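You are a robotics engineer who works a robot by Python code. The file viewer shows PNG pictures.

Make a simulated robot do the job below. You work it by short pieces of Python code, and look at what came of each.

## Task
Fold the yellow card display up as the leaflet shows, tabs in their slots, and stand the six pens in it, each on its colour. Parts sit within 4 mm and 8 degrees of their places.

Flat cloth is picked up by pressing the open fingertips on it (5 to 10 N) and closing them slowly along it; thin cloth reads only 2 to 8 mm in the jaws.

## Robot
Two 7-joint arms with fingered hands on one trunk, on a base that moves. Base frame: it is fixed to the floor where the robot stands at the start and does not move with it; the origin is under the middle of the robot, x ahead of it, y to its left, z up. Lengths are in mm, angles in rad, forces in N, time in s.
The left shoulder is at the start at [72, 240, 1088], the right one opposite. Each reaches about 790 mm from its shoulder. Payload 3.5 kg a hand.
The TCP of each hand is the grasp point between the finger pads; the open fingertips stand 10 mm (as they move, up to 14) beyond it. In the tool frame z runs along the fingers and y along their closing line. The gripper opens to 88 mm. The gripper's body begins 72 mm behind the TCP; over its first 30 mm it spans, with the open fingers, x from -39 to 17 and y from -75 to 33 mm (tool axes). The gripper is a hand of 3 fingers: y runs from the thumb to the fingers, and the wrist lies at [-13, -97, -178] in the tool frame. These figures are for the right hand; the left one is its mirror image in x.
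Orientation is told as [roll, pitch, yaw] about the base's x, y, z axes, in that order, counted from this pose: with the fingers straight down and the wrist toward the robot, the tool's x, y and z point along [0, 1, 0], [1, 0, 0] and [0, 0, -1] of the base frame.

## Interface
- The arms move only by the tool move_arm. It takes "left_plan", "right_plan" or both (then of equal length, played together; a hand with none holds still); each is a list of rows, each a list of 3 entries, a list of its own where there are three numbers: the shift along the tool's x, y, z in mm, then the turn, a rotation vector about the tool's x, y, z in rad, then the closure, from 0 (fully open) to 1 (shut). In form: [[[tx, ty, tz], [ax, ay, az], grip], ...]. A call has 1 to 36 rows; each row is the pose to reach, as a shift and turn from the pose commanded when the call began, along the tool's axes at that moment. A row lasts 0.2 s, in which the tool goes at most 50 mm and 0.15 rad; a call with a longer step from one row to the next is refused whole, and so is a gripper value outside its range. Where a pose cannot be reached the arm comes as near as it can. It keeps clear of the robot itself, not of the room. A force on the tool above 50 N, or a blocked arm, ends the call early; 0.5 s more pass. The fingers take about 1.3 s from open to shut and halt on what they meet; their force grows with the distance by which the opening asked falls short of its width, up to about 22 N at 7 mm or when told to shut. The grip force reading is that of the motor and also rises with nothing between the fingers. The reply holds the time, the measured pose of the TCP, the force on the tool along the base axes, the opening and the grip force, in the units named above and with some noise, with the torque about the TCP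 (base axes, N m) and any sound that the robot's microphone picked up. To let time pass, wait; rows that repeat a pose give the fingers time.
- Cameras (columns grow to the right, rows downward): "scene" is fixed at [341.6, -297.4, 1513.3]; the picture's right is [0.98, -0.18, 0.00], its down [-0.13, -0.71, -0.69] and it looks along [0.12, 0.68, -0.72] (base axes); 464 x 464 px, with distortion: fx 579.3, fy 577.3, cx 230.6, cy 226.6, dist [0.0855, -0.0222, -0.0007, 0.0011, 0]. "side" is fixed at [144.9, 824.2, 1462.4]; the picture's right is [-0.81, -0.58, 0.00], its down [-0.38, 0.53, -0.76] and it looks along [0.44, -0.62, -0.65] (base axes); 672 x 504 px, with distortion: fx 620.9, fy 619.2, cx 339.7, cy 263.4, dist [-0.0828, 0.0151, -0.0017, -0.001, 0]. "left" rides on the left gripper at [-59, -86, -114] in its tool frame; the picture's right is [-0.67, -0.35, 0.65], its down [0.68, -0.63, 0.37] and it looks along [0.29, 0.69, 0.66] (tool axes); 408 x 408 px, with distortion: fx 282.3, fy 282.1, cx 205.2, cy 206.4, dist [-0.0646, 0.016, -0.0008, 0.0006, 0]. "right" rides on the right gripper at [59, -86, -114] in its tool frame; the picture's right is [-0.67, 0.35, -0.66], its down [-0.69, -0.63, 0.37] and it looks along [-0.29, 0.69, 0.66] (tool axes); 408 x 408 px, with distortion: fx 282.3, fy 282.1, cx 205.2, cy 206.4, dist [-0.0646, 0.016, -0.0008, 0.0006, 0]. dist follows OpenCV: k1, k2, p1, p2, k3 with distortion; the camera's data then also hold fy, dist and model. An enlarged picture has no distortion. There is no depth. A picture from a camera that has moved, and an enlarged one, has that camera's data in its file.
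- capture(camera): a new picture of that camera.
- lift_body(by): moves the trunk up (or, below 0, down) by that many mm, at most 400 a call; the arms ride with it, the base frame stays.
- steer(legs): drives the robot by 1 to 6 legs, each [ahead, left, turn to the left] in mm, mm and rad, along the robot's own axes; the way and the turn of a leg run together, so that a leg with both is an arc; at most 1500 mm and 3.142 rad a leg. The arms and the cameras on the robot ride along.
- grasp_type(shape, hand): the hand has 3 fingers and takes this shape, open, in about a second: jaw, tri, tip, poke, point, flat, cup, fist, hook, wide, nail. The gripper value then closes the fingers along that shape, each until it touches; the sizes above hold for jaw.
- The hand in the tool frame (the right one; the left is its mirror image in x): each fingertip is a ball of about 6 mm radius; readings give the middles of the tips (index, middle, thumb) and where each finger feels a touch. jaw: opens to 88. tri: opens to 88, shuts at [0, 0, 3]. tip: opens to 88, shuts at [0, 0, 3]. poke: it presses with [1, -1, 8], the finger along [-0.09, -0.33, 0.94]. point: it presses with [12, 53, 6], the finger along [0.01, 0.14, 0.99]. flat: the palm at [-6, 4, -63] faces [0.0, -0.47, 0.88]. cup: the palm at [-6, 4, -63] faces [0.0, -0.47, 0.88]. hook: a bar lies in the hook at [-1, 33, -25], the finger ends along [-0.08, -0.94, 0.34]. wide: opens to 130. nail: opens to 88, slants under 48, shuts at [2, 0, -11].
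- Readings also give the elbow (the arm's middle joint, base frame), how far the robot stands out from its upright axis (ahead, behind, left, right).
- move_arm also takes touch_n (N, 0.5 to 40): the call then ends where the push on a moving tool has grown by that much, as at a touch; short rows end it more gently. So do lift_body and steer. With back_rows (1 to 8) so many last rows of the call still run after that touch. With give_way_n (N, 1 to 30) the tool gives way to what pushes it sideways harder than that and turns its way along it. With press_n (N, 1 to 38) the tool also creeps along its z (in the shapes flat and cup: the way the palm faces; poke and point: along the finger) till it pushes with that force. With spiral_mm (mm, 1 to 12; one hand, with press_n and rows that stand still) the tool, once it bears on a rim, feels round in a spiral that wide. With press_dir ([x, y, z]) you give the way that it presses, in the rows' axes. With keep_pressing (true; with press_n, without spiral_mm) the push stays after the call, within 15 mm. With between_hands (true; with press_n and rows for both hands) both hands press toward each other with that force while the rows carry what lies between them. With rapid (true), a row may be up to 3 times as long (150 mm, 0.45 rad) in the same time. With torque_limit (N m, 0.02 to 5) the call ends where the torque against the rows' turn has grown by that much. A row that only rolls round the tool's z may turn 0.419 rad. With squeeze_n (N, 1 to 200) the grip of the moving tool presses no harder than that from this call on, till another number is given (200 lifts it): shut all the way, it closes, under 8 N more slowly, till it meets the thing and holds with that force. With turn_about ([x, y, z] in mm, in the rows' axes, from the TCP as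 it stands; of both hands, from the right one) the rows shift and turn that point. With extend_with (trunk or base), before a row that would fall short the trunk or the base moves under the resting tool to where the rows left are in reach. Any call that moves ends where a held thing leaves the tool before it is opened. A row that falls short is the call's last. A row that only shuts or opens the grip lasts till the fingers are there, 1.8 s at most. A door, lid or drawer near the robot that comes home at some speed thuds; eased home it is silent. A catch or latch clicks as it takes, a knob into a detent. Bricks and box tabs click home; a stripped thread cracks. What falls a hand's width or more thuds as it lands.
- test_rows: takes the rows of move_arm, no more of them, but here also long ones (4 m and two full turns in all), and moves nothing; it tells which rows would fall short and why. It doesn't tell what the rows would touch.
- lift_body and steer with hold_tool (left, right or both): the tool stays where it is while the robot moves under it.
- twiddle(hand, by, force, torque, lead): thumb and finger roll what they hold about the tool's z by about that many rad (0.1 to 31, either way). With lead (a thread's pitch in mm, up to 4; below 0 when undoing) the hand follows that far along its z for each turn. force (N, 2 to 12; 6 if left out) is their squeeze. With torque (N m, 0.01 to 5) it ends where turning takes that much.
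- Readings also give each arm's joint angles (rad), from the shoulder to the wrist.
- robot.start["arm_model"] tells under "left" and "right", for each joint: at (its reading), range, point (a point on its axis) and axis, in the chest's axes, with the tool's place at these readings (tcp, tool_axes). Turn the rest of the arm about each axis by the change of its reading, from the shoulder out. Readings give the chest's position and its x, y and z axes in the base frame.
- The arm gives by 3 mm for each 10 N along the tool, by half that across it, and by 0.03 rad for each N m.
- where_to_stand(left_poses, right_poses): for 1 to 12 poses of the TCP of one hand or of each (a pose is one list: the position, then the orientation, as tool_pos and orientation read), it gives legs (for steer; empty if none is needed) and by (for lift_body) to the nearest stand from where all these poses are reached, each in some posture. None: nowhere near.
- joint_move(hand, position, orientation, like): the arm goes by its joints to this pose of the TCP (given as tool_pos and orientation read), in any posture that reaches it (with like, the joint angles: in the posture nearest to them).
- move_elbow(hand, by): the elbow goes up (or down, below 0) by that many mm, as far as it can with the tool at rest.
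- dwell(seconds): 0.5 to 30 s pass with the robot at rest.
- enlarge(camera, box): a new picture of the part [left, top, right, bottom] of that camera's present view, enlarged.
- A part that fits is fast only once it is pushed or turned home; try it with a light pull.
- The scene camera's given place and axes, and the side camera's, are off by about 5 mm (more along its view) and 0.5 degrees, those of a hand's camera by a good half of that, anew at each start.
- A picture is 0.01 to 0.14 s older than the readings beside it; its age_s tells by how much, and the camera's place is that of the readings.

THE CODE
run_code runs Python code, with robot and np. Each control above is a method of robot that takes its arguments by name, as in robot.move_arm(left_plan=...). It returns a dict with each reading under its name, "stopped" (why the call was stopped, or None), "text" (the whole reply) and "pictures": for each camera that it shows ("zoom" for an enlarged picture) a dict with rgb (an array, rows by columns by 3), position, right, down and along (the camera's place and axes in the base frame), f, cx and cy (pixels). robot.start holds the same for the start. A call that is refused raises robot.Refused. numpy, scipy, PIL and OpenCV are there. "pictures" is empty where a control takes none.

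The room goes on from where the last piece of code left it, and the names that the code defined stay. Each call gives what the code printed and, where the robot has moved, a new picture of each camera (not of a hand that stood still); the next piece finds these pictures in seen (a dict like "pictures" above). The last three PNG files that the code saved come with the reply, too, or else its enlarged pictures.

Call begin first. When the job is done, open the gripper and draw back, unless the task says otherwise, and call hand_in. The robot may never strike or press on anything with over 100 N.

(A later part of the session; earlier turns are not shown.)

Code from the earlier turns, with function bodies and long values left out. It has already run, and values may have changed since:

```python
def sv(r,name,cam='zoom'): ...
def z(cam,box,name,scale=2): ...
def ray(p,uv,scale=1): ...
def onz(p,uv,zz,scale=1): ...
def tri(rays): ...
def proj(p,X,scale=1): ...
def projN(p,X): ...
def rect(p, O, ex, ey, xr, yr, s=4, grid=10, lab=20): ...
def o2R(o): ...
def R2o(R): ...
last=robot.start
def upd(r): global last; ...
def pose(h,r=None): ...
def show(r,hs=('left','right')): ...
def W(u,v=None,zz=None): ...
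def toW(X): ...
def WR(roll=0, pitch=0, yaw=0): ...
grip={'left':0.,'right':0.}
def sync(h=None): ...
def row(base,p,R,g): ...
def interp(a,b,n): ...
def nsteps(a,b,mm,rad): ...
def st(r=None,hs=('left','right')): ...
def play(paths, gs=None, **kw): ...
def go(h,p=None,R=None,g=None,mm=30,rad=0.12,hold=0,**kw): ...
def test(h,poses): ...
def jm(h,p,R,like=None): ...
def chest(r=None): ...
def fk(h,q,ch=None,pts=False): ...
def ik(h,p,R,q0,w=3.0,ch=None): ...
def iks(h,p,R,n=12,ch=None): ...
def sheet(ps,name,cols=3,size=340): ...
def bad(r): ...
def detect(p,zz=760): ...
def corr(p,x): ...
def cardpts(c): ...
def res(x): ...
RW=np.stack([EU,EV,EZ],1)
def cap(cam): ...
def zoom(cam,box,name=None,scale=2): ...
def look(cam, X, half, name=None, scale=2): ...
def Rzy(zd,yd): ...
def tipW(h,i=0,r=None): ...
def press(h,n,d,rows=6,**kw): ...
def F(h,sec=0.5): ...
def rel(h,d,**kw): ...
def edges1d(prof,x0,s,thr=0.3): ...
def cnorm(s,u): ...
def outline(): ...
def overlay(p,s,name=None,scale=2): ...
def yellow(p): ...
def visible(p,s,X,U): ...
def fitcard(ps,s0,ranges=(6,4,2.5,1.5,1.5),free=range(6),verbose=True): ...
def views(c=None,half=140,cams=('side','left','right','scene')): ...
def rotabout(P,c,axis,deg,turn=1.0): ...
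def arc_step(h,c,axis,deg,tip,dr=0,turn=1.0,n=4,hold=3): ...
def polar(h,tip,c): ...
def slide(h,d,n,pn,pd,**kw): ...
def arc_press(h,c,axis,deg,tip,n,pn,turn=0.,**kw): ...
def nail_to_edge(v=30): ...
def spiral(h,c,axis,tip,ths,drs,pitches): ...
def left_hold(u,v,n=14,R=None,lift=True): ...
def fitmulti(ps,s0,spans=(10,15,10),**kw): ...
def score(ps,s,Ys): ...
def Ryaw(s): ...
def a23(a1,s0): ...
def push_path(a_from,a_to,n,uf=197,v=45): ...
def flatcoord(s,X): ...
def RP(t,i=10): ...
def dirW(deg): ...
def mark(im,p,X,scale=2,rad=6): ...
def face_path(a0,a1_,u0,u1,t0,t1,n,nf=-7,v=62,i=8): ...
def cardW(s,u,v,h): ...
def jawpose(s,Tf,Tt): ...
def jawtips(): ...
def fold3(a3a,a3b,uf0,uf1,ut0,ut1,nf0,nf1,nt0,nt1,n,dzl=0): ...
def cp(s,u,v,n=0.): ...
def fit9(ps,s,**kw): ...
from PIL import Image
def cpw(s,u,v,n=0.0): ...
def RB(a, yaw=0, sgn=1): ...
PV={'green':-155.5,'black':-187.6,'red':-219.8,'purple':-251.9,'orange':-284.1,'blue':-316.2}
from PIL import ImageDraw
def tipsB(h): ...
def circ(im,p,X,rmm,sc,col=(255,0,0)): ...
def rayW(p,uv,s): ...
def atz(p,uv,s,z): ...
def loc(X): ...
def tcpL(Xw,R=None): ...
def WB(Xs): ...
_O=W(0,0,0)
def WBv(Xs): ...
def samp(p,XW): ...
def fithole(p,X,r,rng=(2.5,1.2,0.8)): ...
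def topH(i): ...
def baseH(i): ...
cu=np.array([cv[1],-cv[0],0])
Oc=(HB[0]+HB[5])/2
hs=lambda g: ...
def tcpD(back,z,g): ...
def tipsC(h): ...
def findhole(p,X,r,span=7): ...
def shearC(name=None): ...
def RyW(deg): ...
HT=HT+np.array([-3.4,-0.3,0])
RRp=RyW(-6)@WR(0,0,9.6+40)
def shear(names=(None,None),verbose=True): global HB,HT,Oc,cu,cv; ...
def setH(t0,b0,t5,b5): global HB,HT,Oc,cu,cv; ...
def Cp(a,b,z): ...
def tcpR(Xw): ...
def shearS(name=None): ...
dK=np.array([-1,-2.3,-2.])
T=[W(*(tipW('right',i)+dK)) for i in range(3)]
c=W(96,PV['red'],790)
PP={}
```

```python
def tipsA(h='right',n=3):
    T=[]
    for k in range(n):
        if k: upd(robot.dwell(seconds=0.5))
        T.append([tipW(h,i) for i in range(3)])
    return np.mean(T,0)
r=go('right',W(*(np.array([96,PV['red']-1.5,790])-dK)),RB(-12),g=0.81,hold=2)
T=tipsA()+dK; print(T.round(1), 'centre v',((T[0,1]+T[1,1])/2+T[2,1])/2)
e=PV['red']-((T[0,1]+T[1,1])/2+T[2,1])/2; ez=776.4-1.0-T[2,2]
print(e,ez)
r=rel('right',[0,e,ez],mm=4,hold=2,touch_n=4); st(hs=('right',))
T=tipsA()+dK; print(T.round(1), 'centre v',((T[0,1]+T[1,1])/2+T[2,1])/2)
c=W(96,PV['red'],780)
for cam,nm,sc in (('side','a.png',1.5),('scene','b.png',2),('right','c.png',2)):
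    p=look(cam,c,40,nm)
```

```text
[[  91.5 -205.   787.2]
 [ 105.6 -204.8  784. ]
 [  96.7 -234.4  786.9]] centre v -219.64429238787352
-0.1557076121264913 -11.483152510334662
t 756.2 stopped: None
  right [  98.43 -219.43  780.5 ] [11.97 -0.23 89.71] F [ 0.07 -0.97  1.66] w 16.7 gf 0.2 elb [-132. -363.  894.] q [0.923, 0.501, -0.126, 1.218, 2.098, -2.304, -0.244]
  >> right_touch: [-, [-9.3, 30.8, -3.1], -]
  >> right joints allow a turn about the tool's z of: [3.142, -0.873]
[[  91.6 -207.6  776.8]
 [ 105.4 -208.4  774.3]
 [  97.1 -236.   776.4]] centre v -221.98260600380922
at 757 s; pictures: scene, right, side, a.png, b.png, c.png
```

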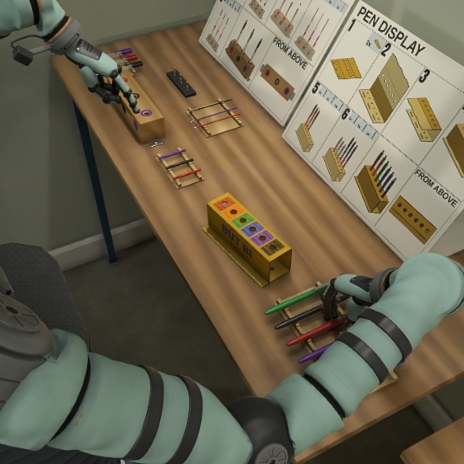

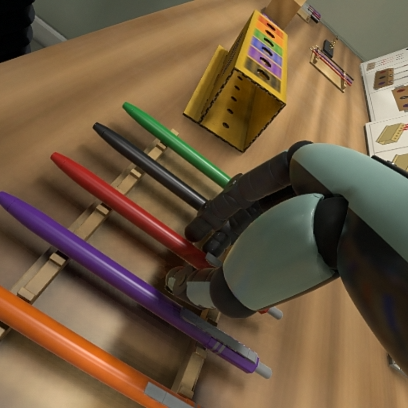

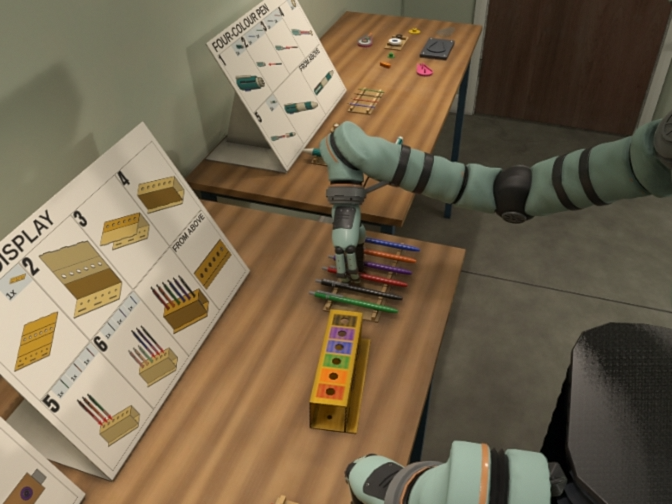

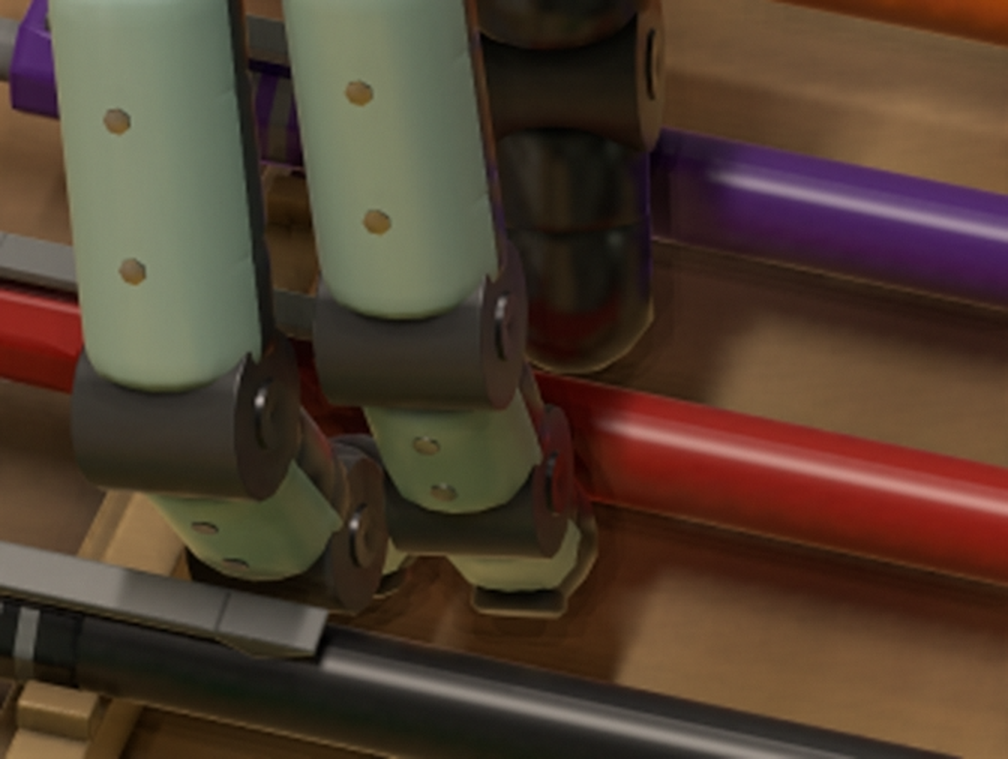

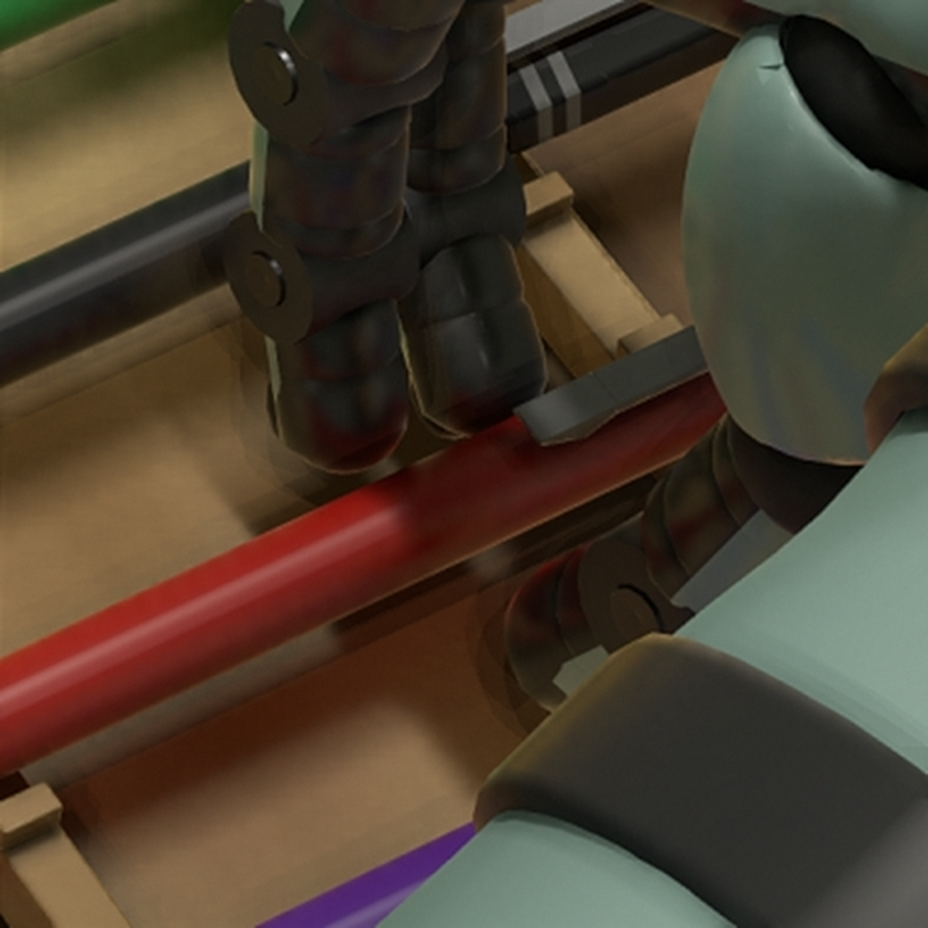

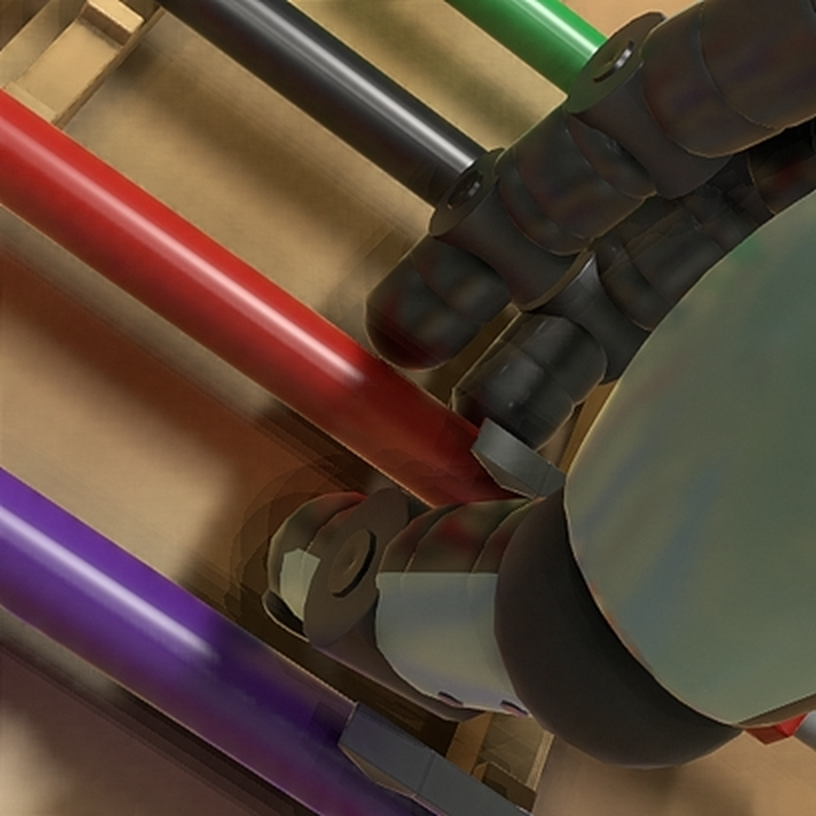

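```python
pS=look('side',c,40); pC=look('scene',c,40); 
p,R=pose('right'); pA=p+RW@dK
def toolc(X): return (R.T@(X-pA)).round(1)
for nm,a,b in (('idx DIP',(552,487),(272,278)),('idx PIP',(505,330),(285,72)),('thumb IP',(655,65),(632,605))):
    X,e=tri([ray(pS,a,1.5),ray(pC,b,2)]); print(nm,toolc(X),np.round(e,2))
print(last['right_fingertips'])
r=rel('right',[0,0.7,1.5],mm=2,g=0.85,hold=2); st(hs=('right',))
print((tipsA()+dK).round(1))
r=go('right',g=1.0,hold=4,squeeze_n=7); st(hs=('right',)); print(last['right_fingertips'])
for cam,nm,sc in (('side','a.png',1.5),('scene','b.png',2),('right','c.png',2)):
    p=look(cam,c,90 if cam=='side' else 40,nm)
```

```text
idx DIP [12.6 22.2 -8.3] [0.44 0.44]
idx PIP [ 14.5  28.4 -28.9] [0.6 0.6]
thumb IP [  8.9 -22.6 -15.3] [0.37 0.37]
[[5.5, 14.2, 2.9], [-8.5, 13.4, 2.5], [-0.1, -14.2, 2.0]]
t 758.4 stopped: None
  right [  98.11 -216.81  780.9 ] [11.97 -0.11 89.77] F [0.16 0.08 0.6 ] w 13.0 gf 2.1 elb [-134. -363.  891.] q [0.927, 0.503, -0.129, 1.222, 2.103, -2.304, -0.237]
  >> right_touch: [[4.1, 6.0, 3.3], -, [-0.2, -3.2, 3.2]]
  >> right joints allow a turn about the tool's z of: [2.967, -0.873]
[[  91.5 -208.2  776. ]
 [ 105.5 -207.6  774. ]
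 [  96.6 -230.1  776.5]]
t 760.9 stopped: None
  right [  98.21 -216.84  780.7 ] [12.09 -0.11 89.71] F [-0.01 -0.12  0.47] w 2.5 gf 6.9 elb [-133. -364.  896.] q [0.927, 0.503, -0.129, 1.22, 2.103, -2.304, -0.237]
  >> right_touch: [[5.0, 4.1, 4.8], [-10.3, 4.6, 3.6], [-0.6, -5.1, 4.2]]
  >> right joints allow a turn about the tool's z of: [2.967, -0.873]
[[5.9, 7.9, 3.5], [-9.5, 9.0, 2.3], [-0.3, -9.0, 3.5]]
at 761 s; pictures: scene, right, side, a.png, b.png, c.png
```

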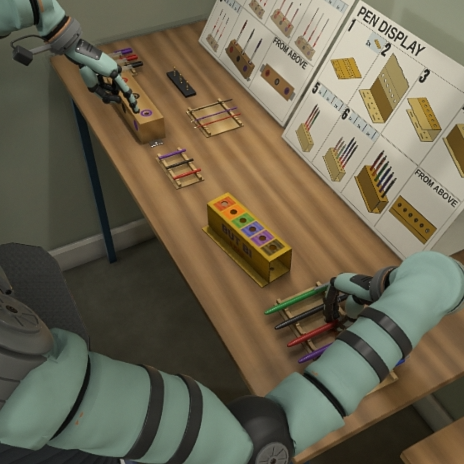

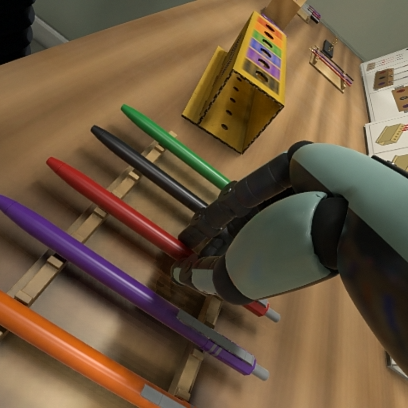

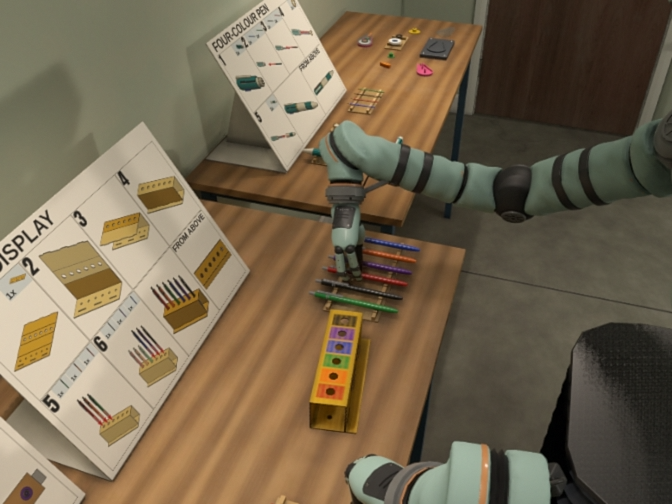

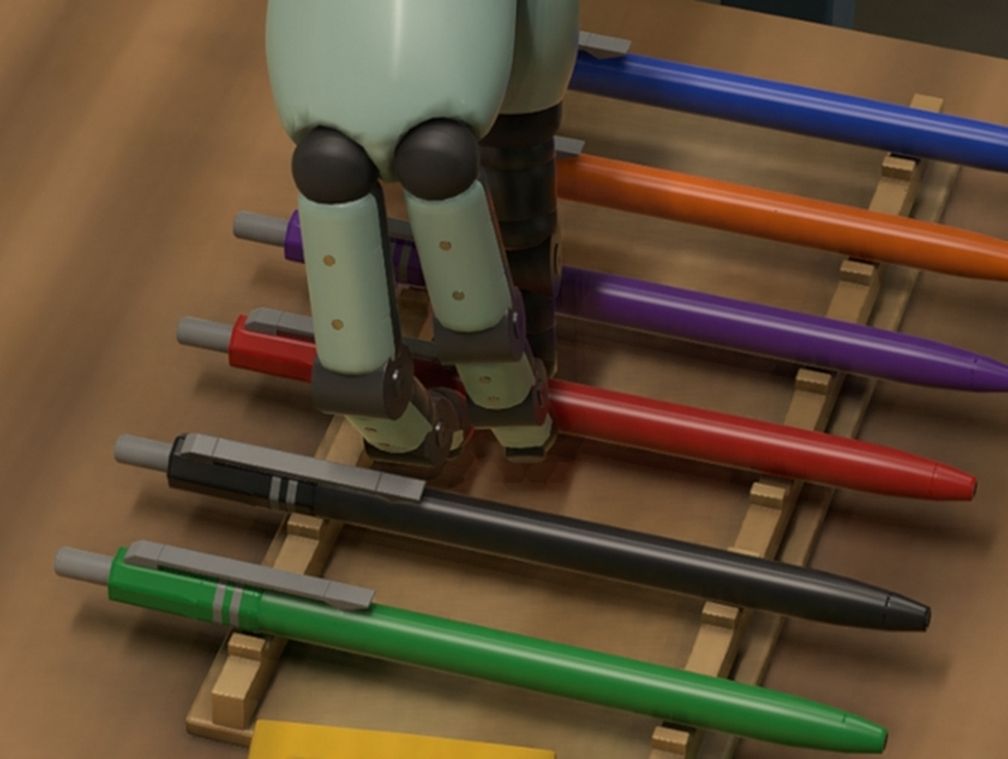

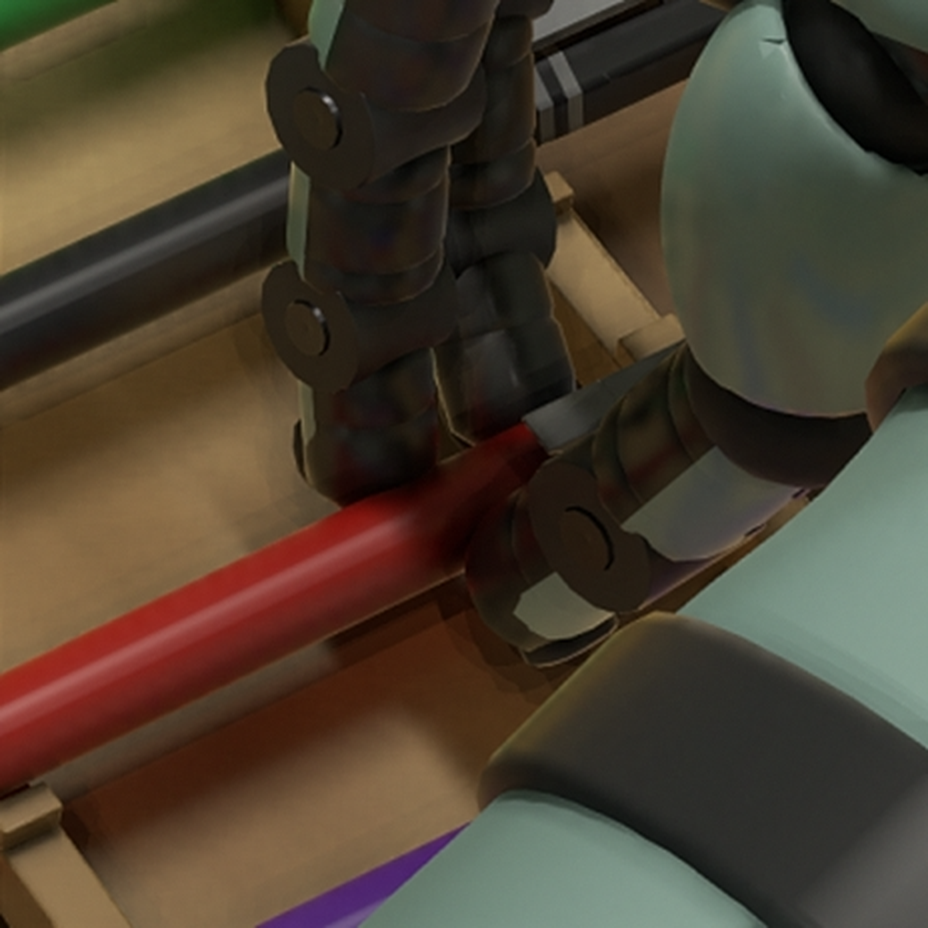

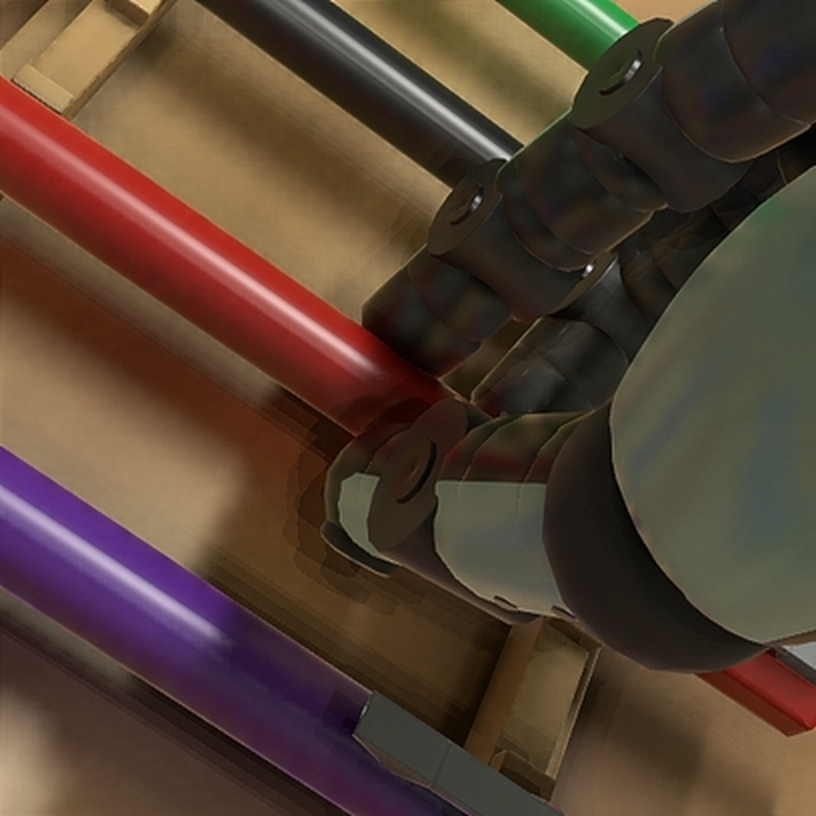

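```python
r=rel('right',[0,0,12],mm=3); st(hs=('right',))
r=rel('right',[0,0,90],mm=25)
r=go('right',W(70,-130,950),RB(33,5),mm=25,rad=0.1)
r=go('right',W(HT[0][0]-2,HT[0][1],925),RB(78,9.6),mm=25,rad=0.1,hold=2); st(hs=('right',)); print(last['right_fingertips'])
c=W(HT[0][0],HT[0][1],890)
pS=look('side',c,110,'a.png'); pC=look('scene',c,95,'b.png')
```

```text
t 762.0 stopped: None
  right [  97.74 -217.32  794.1 ] [11.97 -0.11 89.77] F [-0.82 -0.26  0.3 ] w 2.0 gf 7.2 elb [-131. -365.  900.] q [0.937, 0.51, -0.124, 1.241, 2.135, -2.335, -0.192]
  >> right_touch: [[4.7, 3.6, 5.1], [-9.7, 5.3, 2.8], [0.2, -5.3, 4.4]]
  >> right joints allow a turn about the tool's z of: [2.967, -0.873]
t 768.2 stopped: stopped in row 10 (right hand): the held thing left the tool; the commanded pose is now the measured one
  right [ 49.13  57.86 926.5 ] [-78.09  -0.06  99.68] F [ 0.09  0.3  -0.34] w 0.5 gf 5.2 elb [-204. -286.  818.] q [0.684, 0.222, -0.712, 2.138, 0.375, -1.063, -0.763]
  >> right joints allow a turn about the tool's z of: [0.698, -2.967]
  >> heard: thud
  >> stopped in row 10 (right hand): the held thing left the tool; the commanded pose is now the measured one
[[5.1, 4.4, 3.3], [-10.5, 5.1, 1.9], [-0.6, -2.4, 1.6]]
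at 768 s; pictures: scene, right, side, a.png, b.png
```

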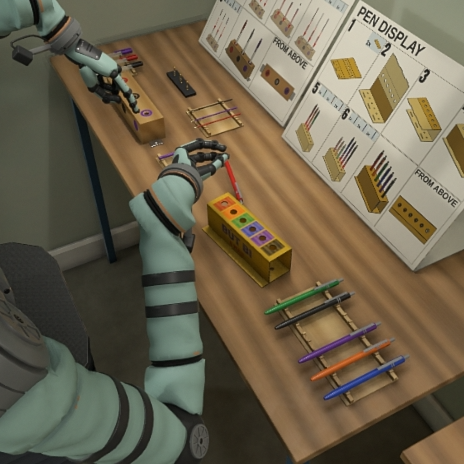

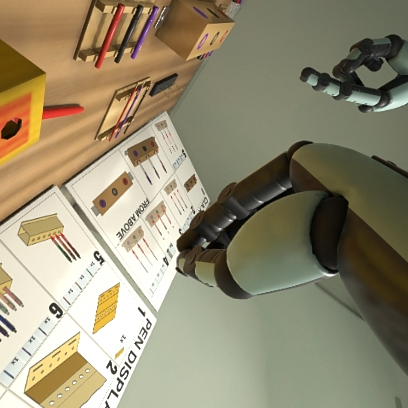

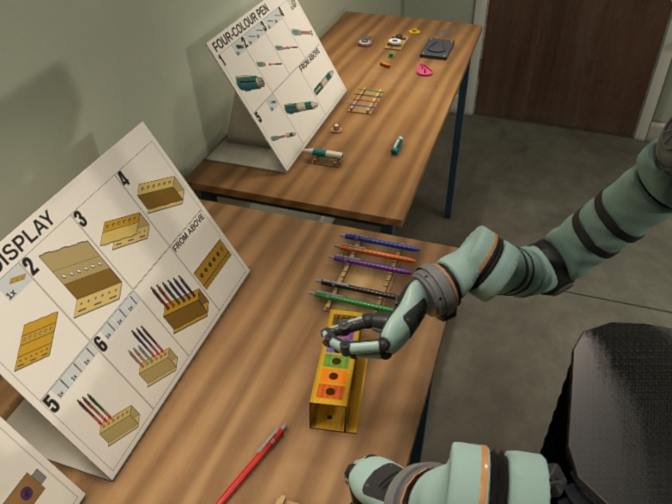

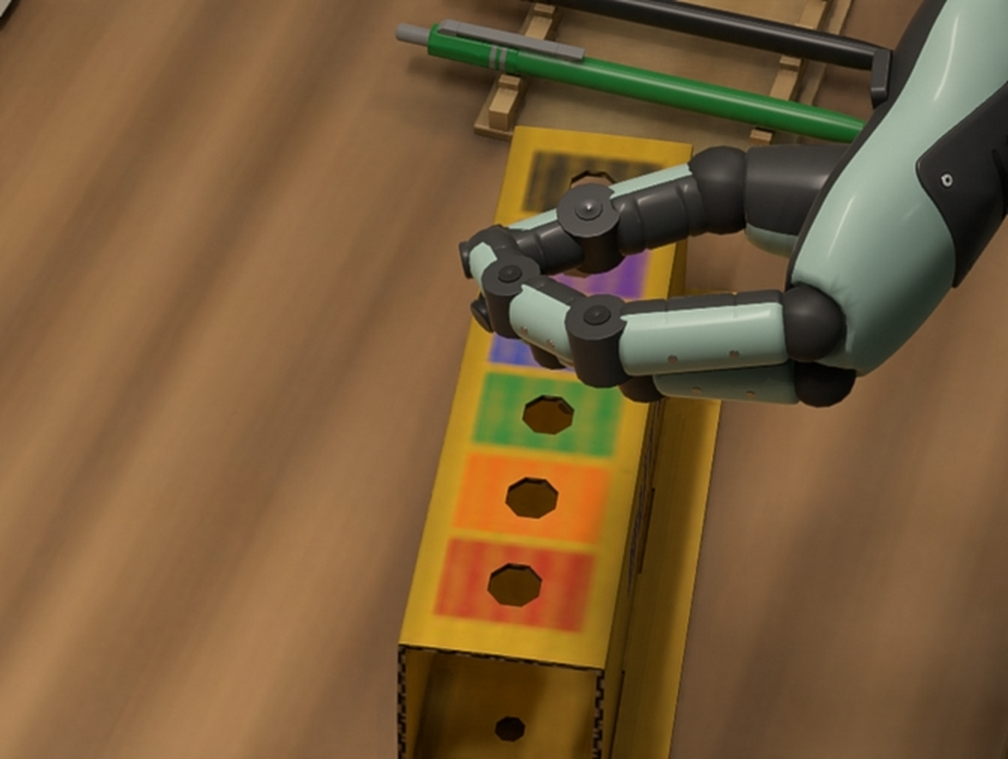

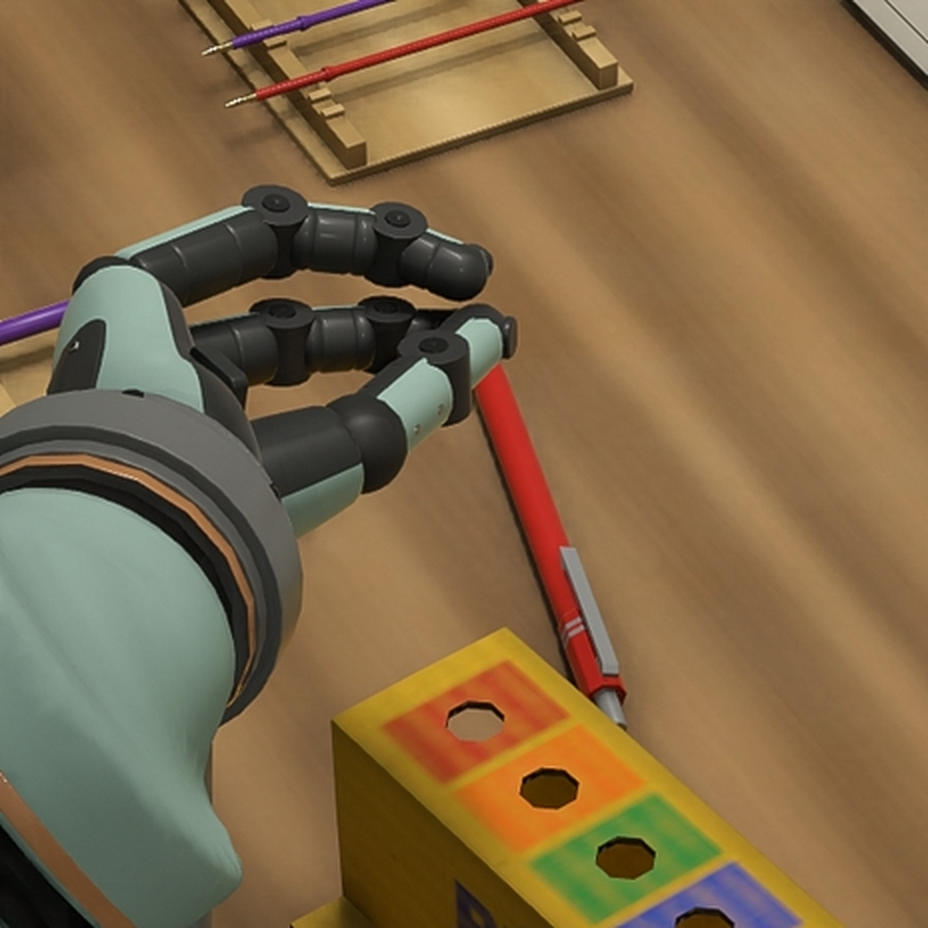

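```python
sync('right')
r=go('right',W(20,-20,930),RB(60,9.6),g=0.7,squeeze_n=200)
r=go('right',W(60,-130,930),RB(0,0),g=0.7)
r=robot.grasp_type(shape='nail',hand='right'); upd(r); sync('right'); grip['right']=0.0
for g in (0.6,0.7,0.8,0.9,1.0,0.86):
    r=go('right',g=g,hold=1); print(g,last['right_grip_width'],last['right_fingertips'])
st(hs=('right',))
o=shear()
pS=look('side',W(105,160,765),110,'a.png'); pC=look('scene',W(105,160,765),90,'b.png'); pL=look('left',W(105,160,765),90,'c.png')
```

```text
0.6 34.0 [[1.1, 22.3, -9.8], [-7.4, -3.0, -40.3], [0.6, -24.5, -11.3]]
0.7 25.3 [[2.2, 19.5, -10.9], [-7.4, -3.0, -40.3], [0.5, -18.2, -12.4]]
0.8 18.6 [[1.7, 15.5, -11.3], [-7.0, -2.9, -40.6], [1.5, -15.6, -11.2]]
0.9 8.1 [[1.8, 9.7, -11.3], [-7.0, -2.9, -40.6], [1.3, -9.9, -12.0]]
1.0 0.0 [[2.6, 2.9, -10.1], [-7.4, -2.7, -42.3], [2.4, -4.3, -11.9]]
0.86 11.0 [[2.4, 12.0, -9.3], [-6.8, -2.8, -39.7], [2.0, -12.0, -12.6]]
t 780.1 stopped: None
  right [  58.69 -130.13  928.4 ] [-0.06  0.06 90.  ] F [-0.14  0.16  0.03] w 11.0 gf 0.0 elb [-108. -402.  966.] q [1.11, 0.74, -0.414, 1.752, 2.185, -1.958, 0.075]
  >> right joints allow a turn about the tool's z of: [2.269, -0.873]
side top [49.77 56.9 ] 6.24 0.11 base [51.84 57.13] 3.64 0.09 shear cu -2.08 cv 0.12
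scene top [ 71.6  -73.01] 6.2 0.11 base [ 73.91 -72.49] 3.6 0.08 shear cu -2.37 cv -0.12
updated; yaw 9.66 [62.88 -7.68  0.  ]
at 780 s; pictures: scene, right, side, a.png, b.png, c.png
```

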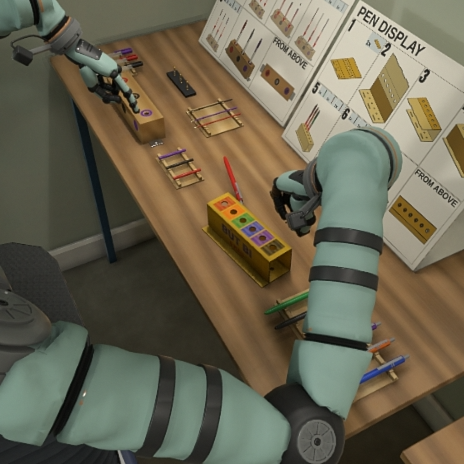

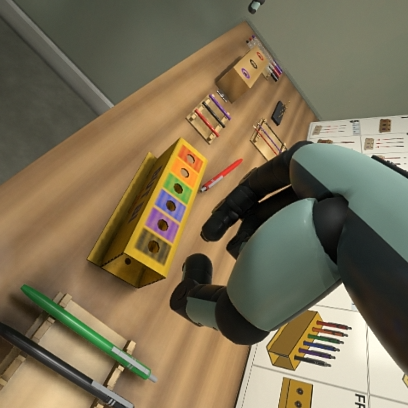

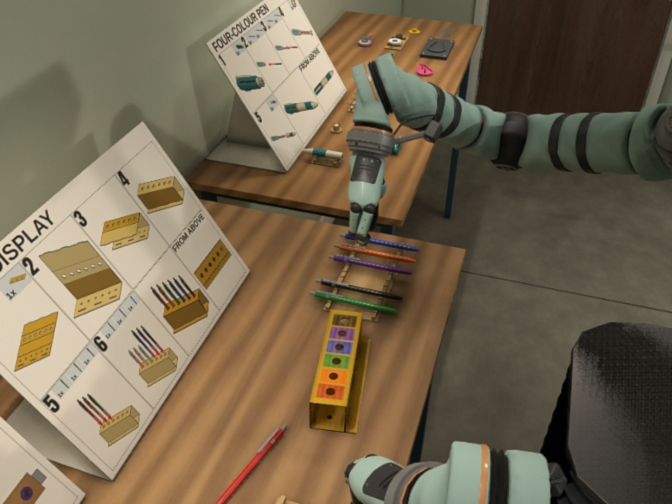

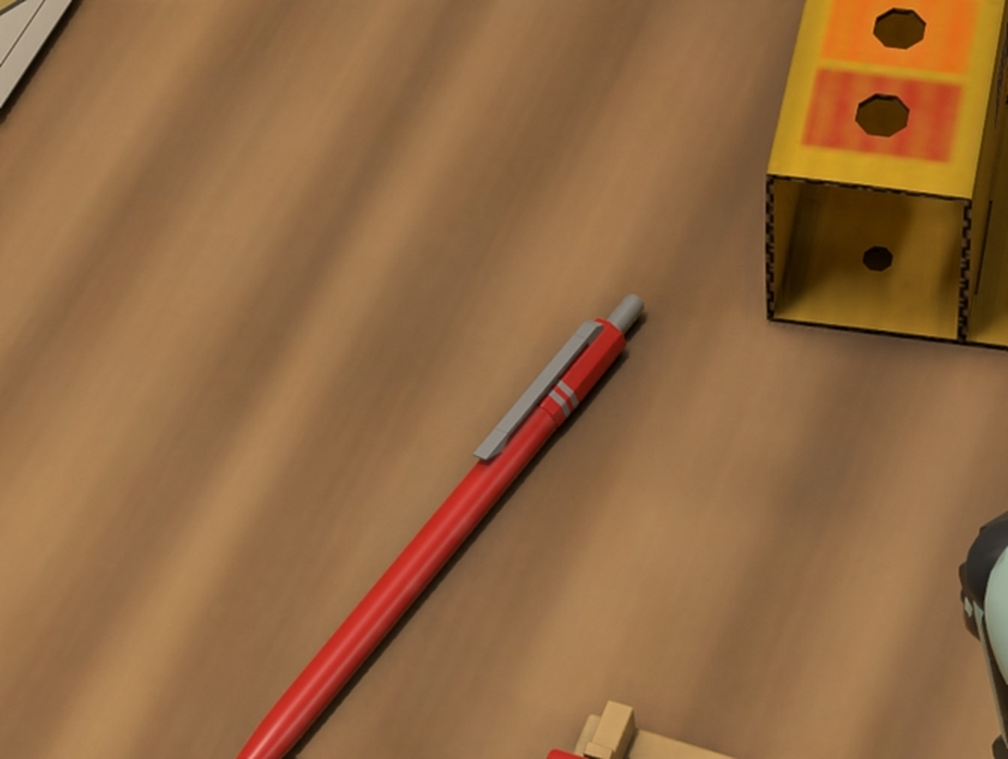

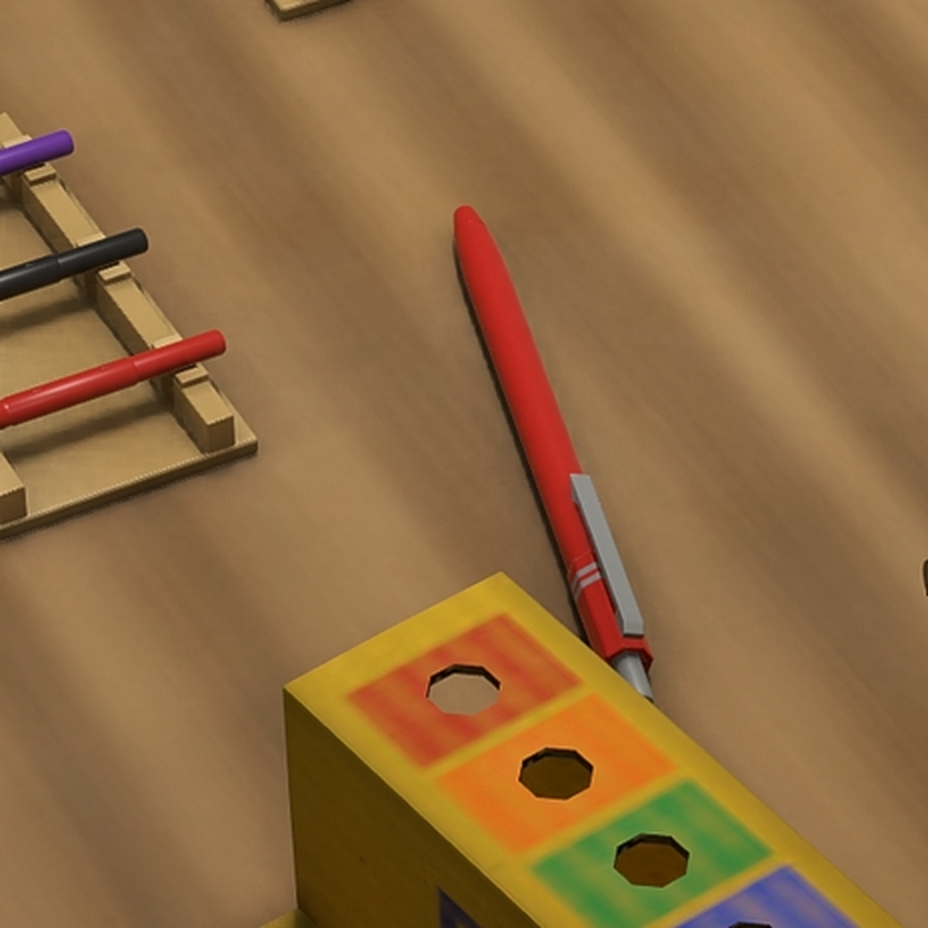

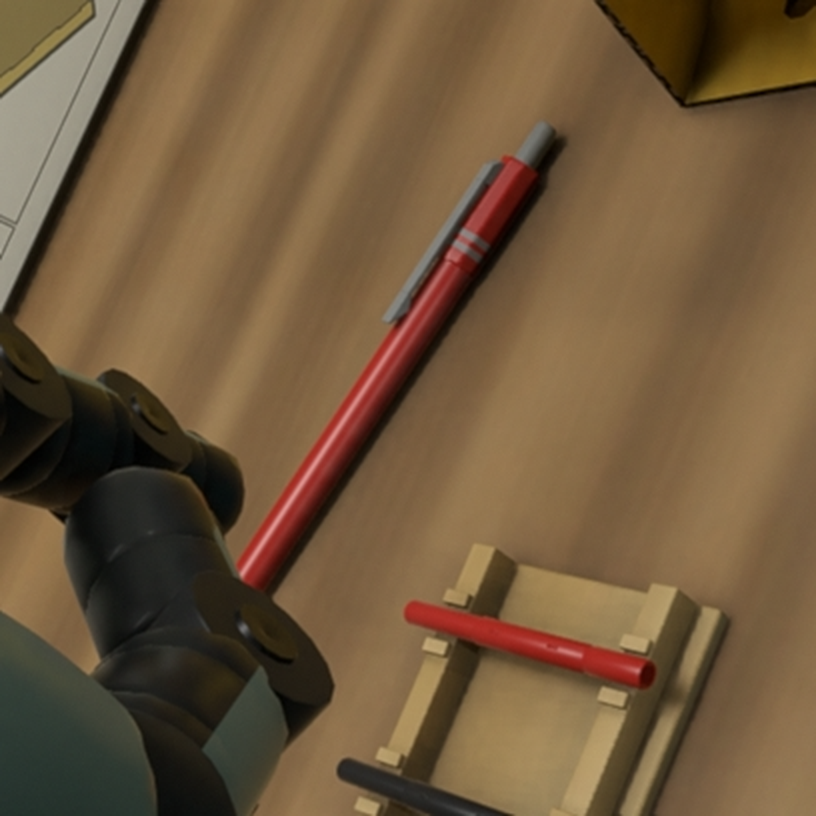

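```python
camS=toW(cap('side')['position']); X=np.array([20,-40,940.]); d=camS-X; d/=np.linalg.norm(d); print(camS,d)
y=np.array([1,0,0.])-d*d[0]; y/=np.linalg.norm(y); zt=np.cross(d,y)
Rv=Rzy(zt,y)
r=go('right',W(*X),Rv,g=0.89,hold=2); st(hs=('right',))
def prof(name):
    p,R=pose('right'); pz=look('side',p+R@np.array([0,0,-18.]),50)
    s=9; ys=np.arange(-45,45,1/s); zs=np.arange(-60,18,1/s)
    G=np.stack(np.meshgrid(ys,zs),-1); Xb=p+G[...,0:1]*R[:,1]+G[...,1:2]*R[:,2]+3*R[:,0]
    I=samp(pz,(Xb-_O)@RW); I=255*(I/255)**0.6
    im=Image.fromarray(I.clip(0,255).astype(np.uint8)); dr=ImageDraw.Draw(im)
    for a in range(-40,45,10): dr.line([((a+45)*s,0),((a+45)*s,im.height)],fill=(0,0,255)); dr.text(((a+45)*s+2,2),str(a),fill=(255,255,255))
    for a in range(-50,18,10): dr.line([(0,(a+60)*s),(im.width,(a+60)*s)],fill=(0,0,255)); dr.text((2,(a+60)*s+2),str(a),fill=(255,255,255))
    for t in last['right_fingertips']:
        dr.ellipse([(t[1]+45-6)*s,(t[2]+60-6)*s,(t[1]+45+6)*s,(t[2]+60+6)*s],outline=(255,0,0))
    im.save(name); print(last['right_fingertips'],last['right_grip_width'])
prof('a.png')
r=robot.grasp_type(shape='tip',hand='right'); upd(r); sync('right'); grip['right']=0.0
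r=go('right',g=0.89,hold=2); prof('b.png')
r=robot.grasp_type(shape='jaw',hand='right'); upd(r); sync('right'); grip['right']=0.0
r=go('right',g=0.89,hold=2); prof('c.png')
```

```text
[-121.28  531.93 1462.75] [-0.18  0.73  0.66]
t 783.4 stopped: None
  right [ 19.84 -40.7  942.6 ] [42.23 -7.22  7.49] F [ 0.15 -0.09  0.07] w 11.1 gf 0.0 elb [-176. -378.  865.] q [0.764, 0.536, -0.38, 2.311, 1.168, -1.628, 1.677]
  >> right joints allow a turn about the tool's z of: [0.698, -5.236]
[[3.0, 10.9, -9.7], [-6.8, -2.8, -39.7], [2.0, -12.0, -12.6]] 11.1
[[0.7, 10.3, 3.1], [-6.8, -2.8, -39.7], [0.3, -11.2, 3.4]] 9.0
[[4.5, 10.1, 3.6], [-8.8, 11.4, 3.2], [-0.2, -10.6, 1.6]] 9.5
at 790 s; pictures: scene, right, side, a.png, b.png, c.png
```

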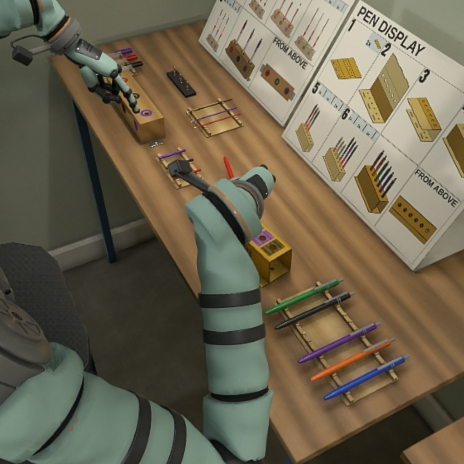

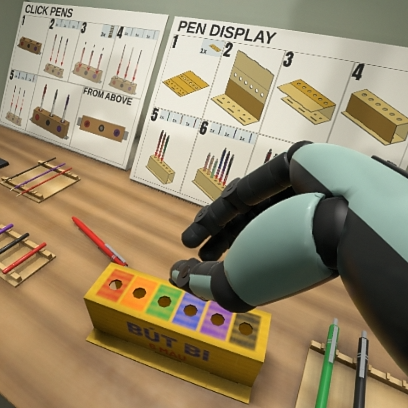

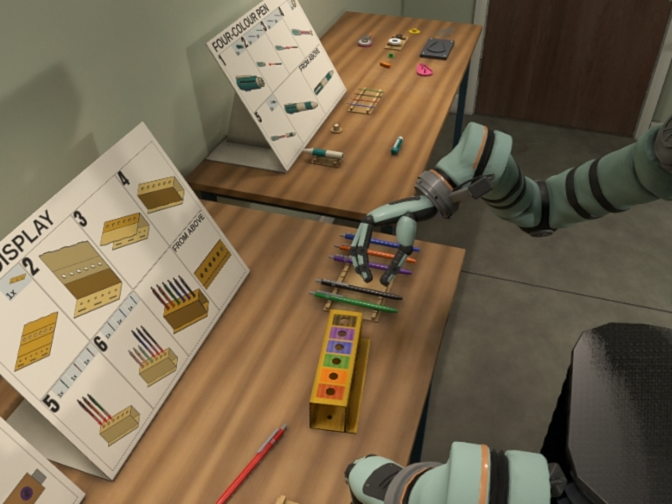

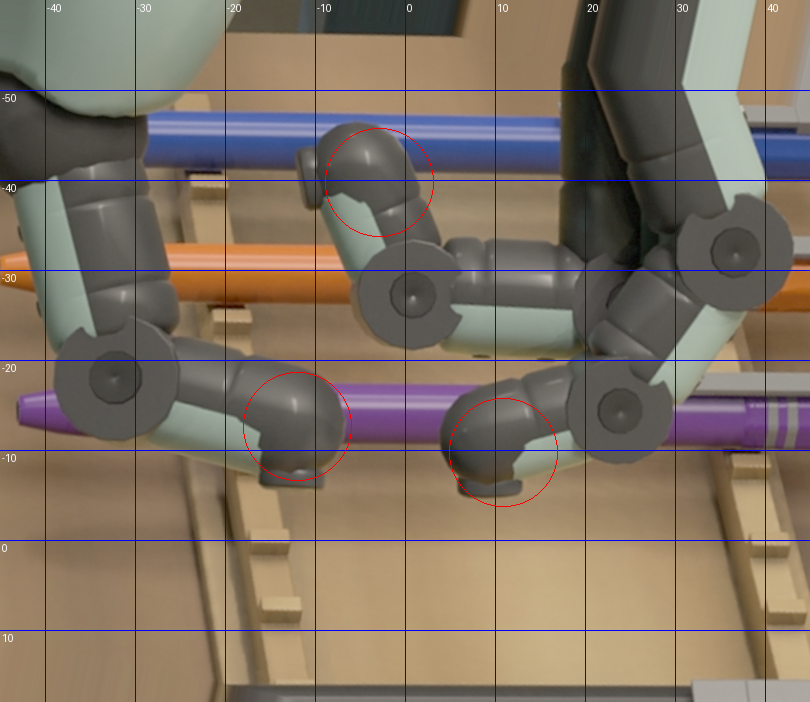

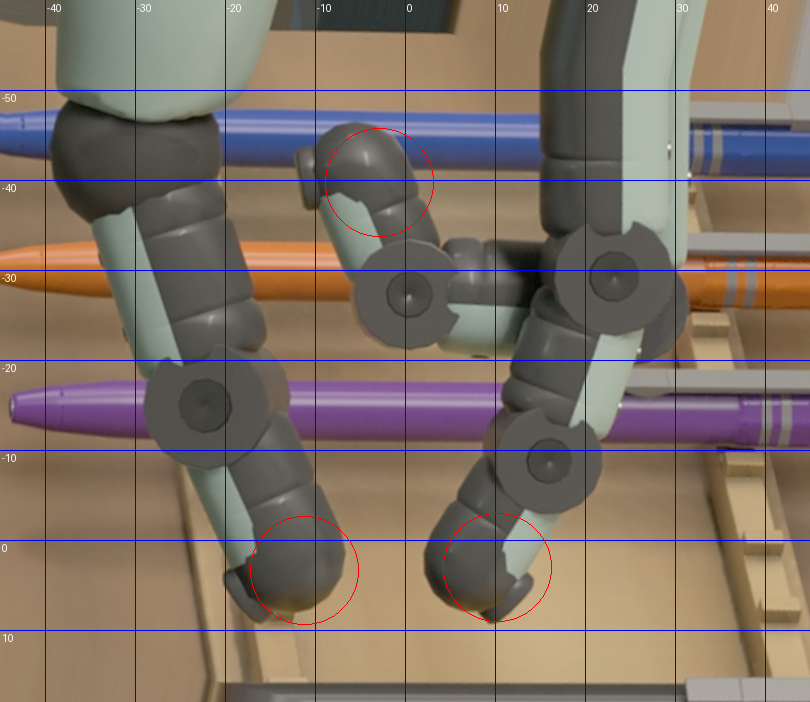

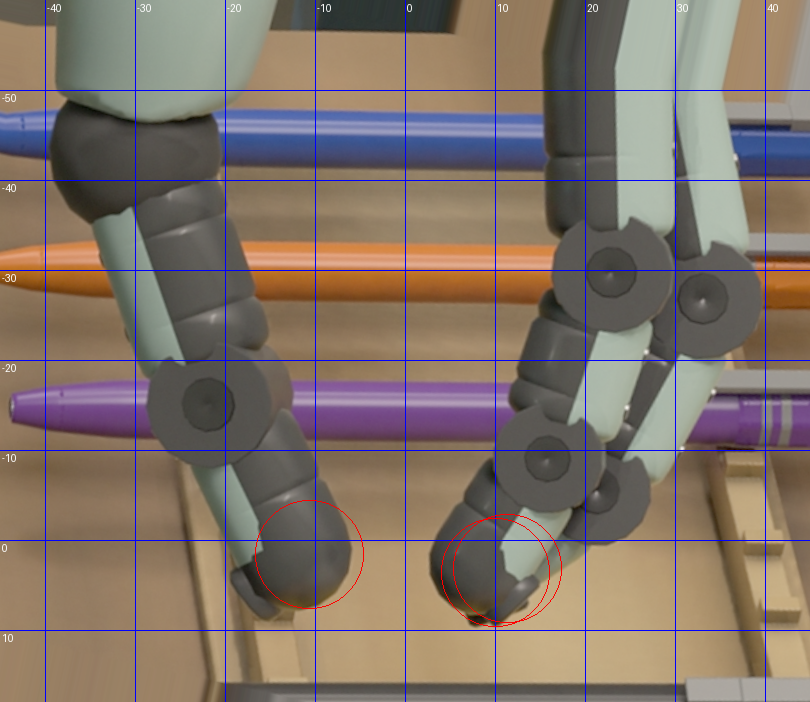

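```python
r=go('right',W(20,-130,940),WR(0,0,30),g=0.5)
r=go('right',W(100,-250,900),RB(-12),g=0.5)
pS=look('side',W(125,150,765),110,'a.png'); pC=look('scene',W(135,160,765),90,'b.png'); pL=look('left',W(125,150,765),90,'c.png')
```

```text
at 795 s; pictures: scene, right, side, a.png, b.png, c.png
```

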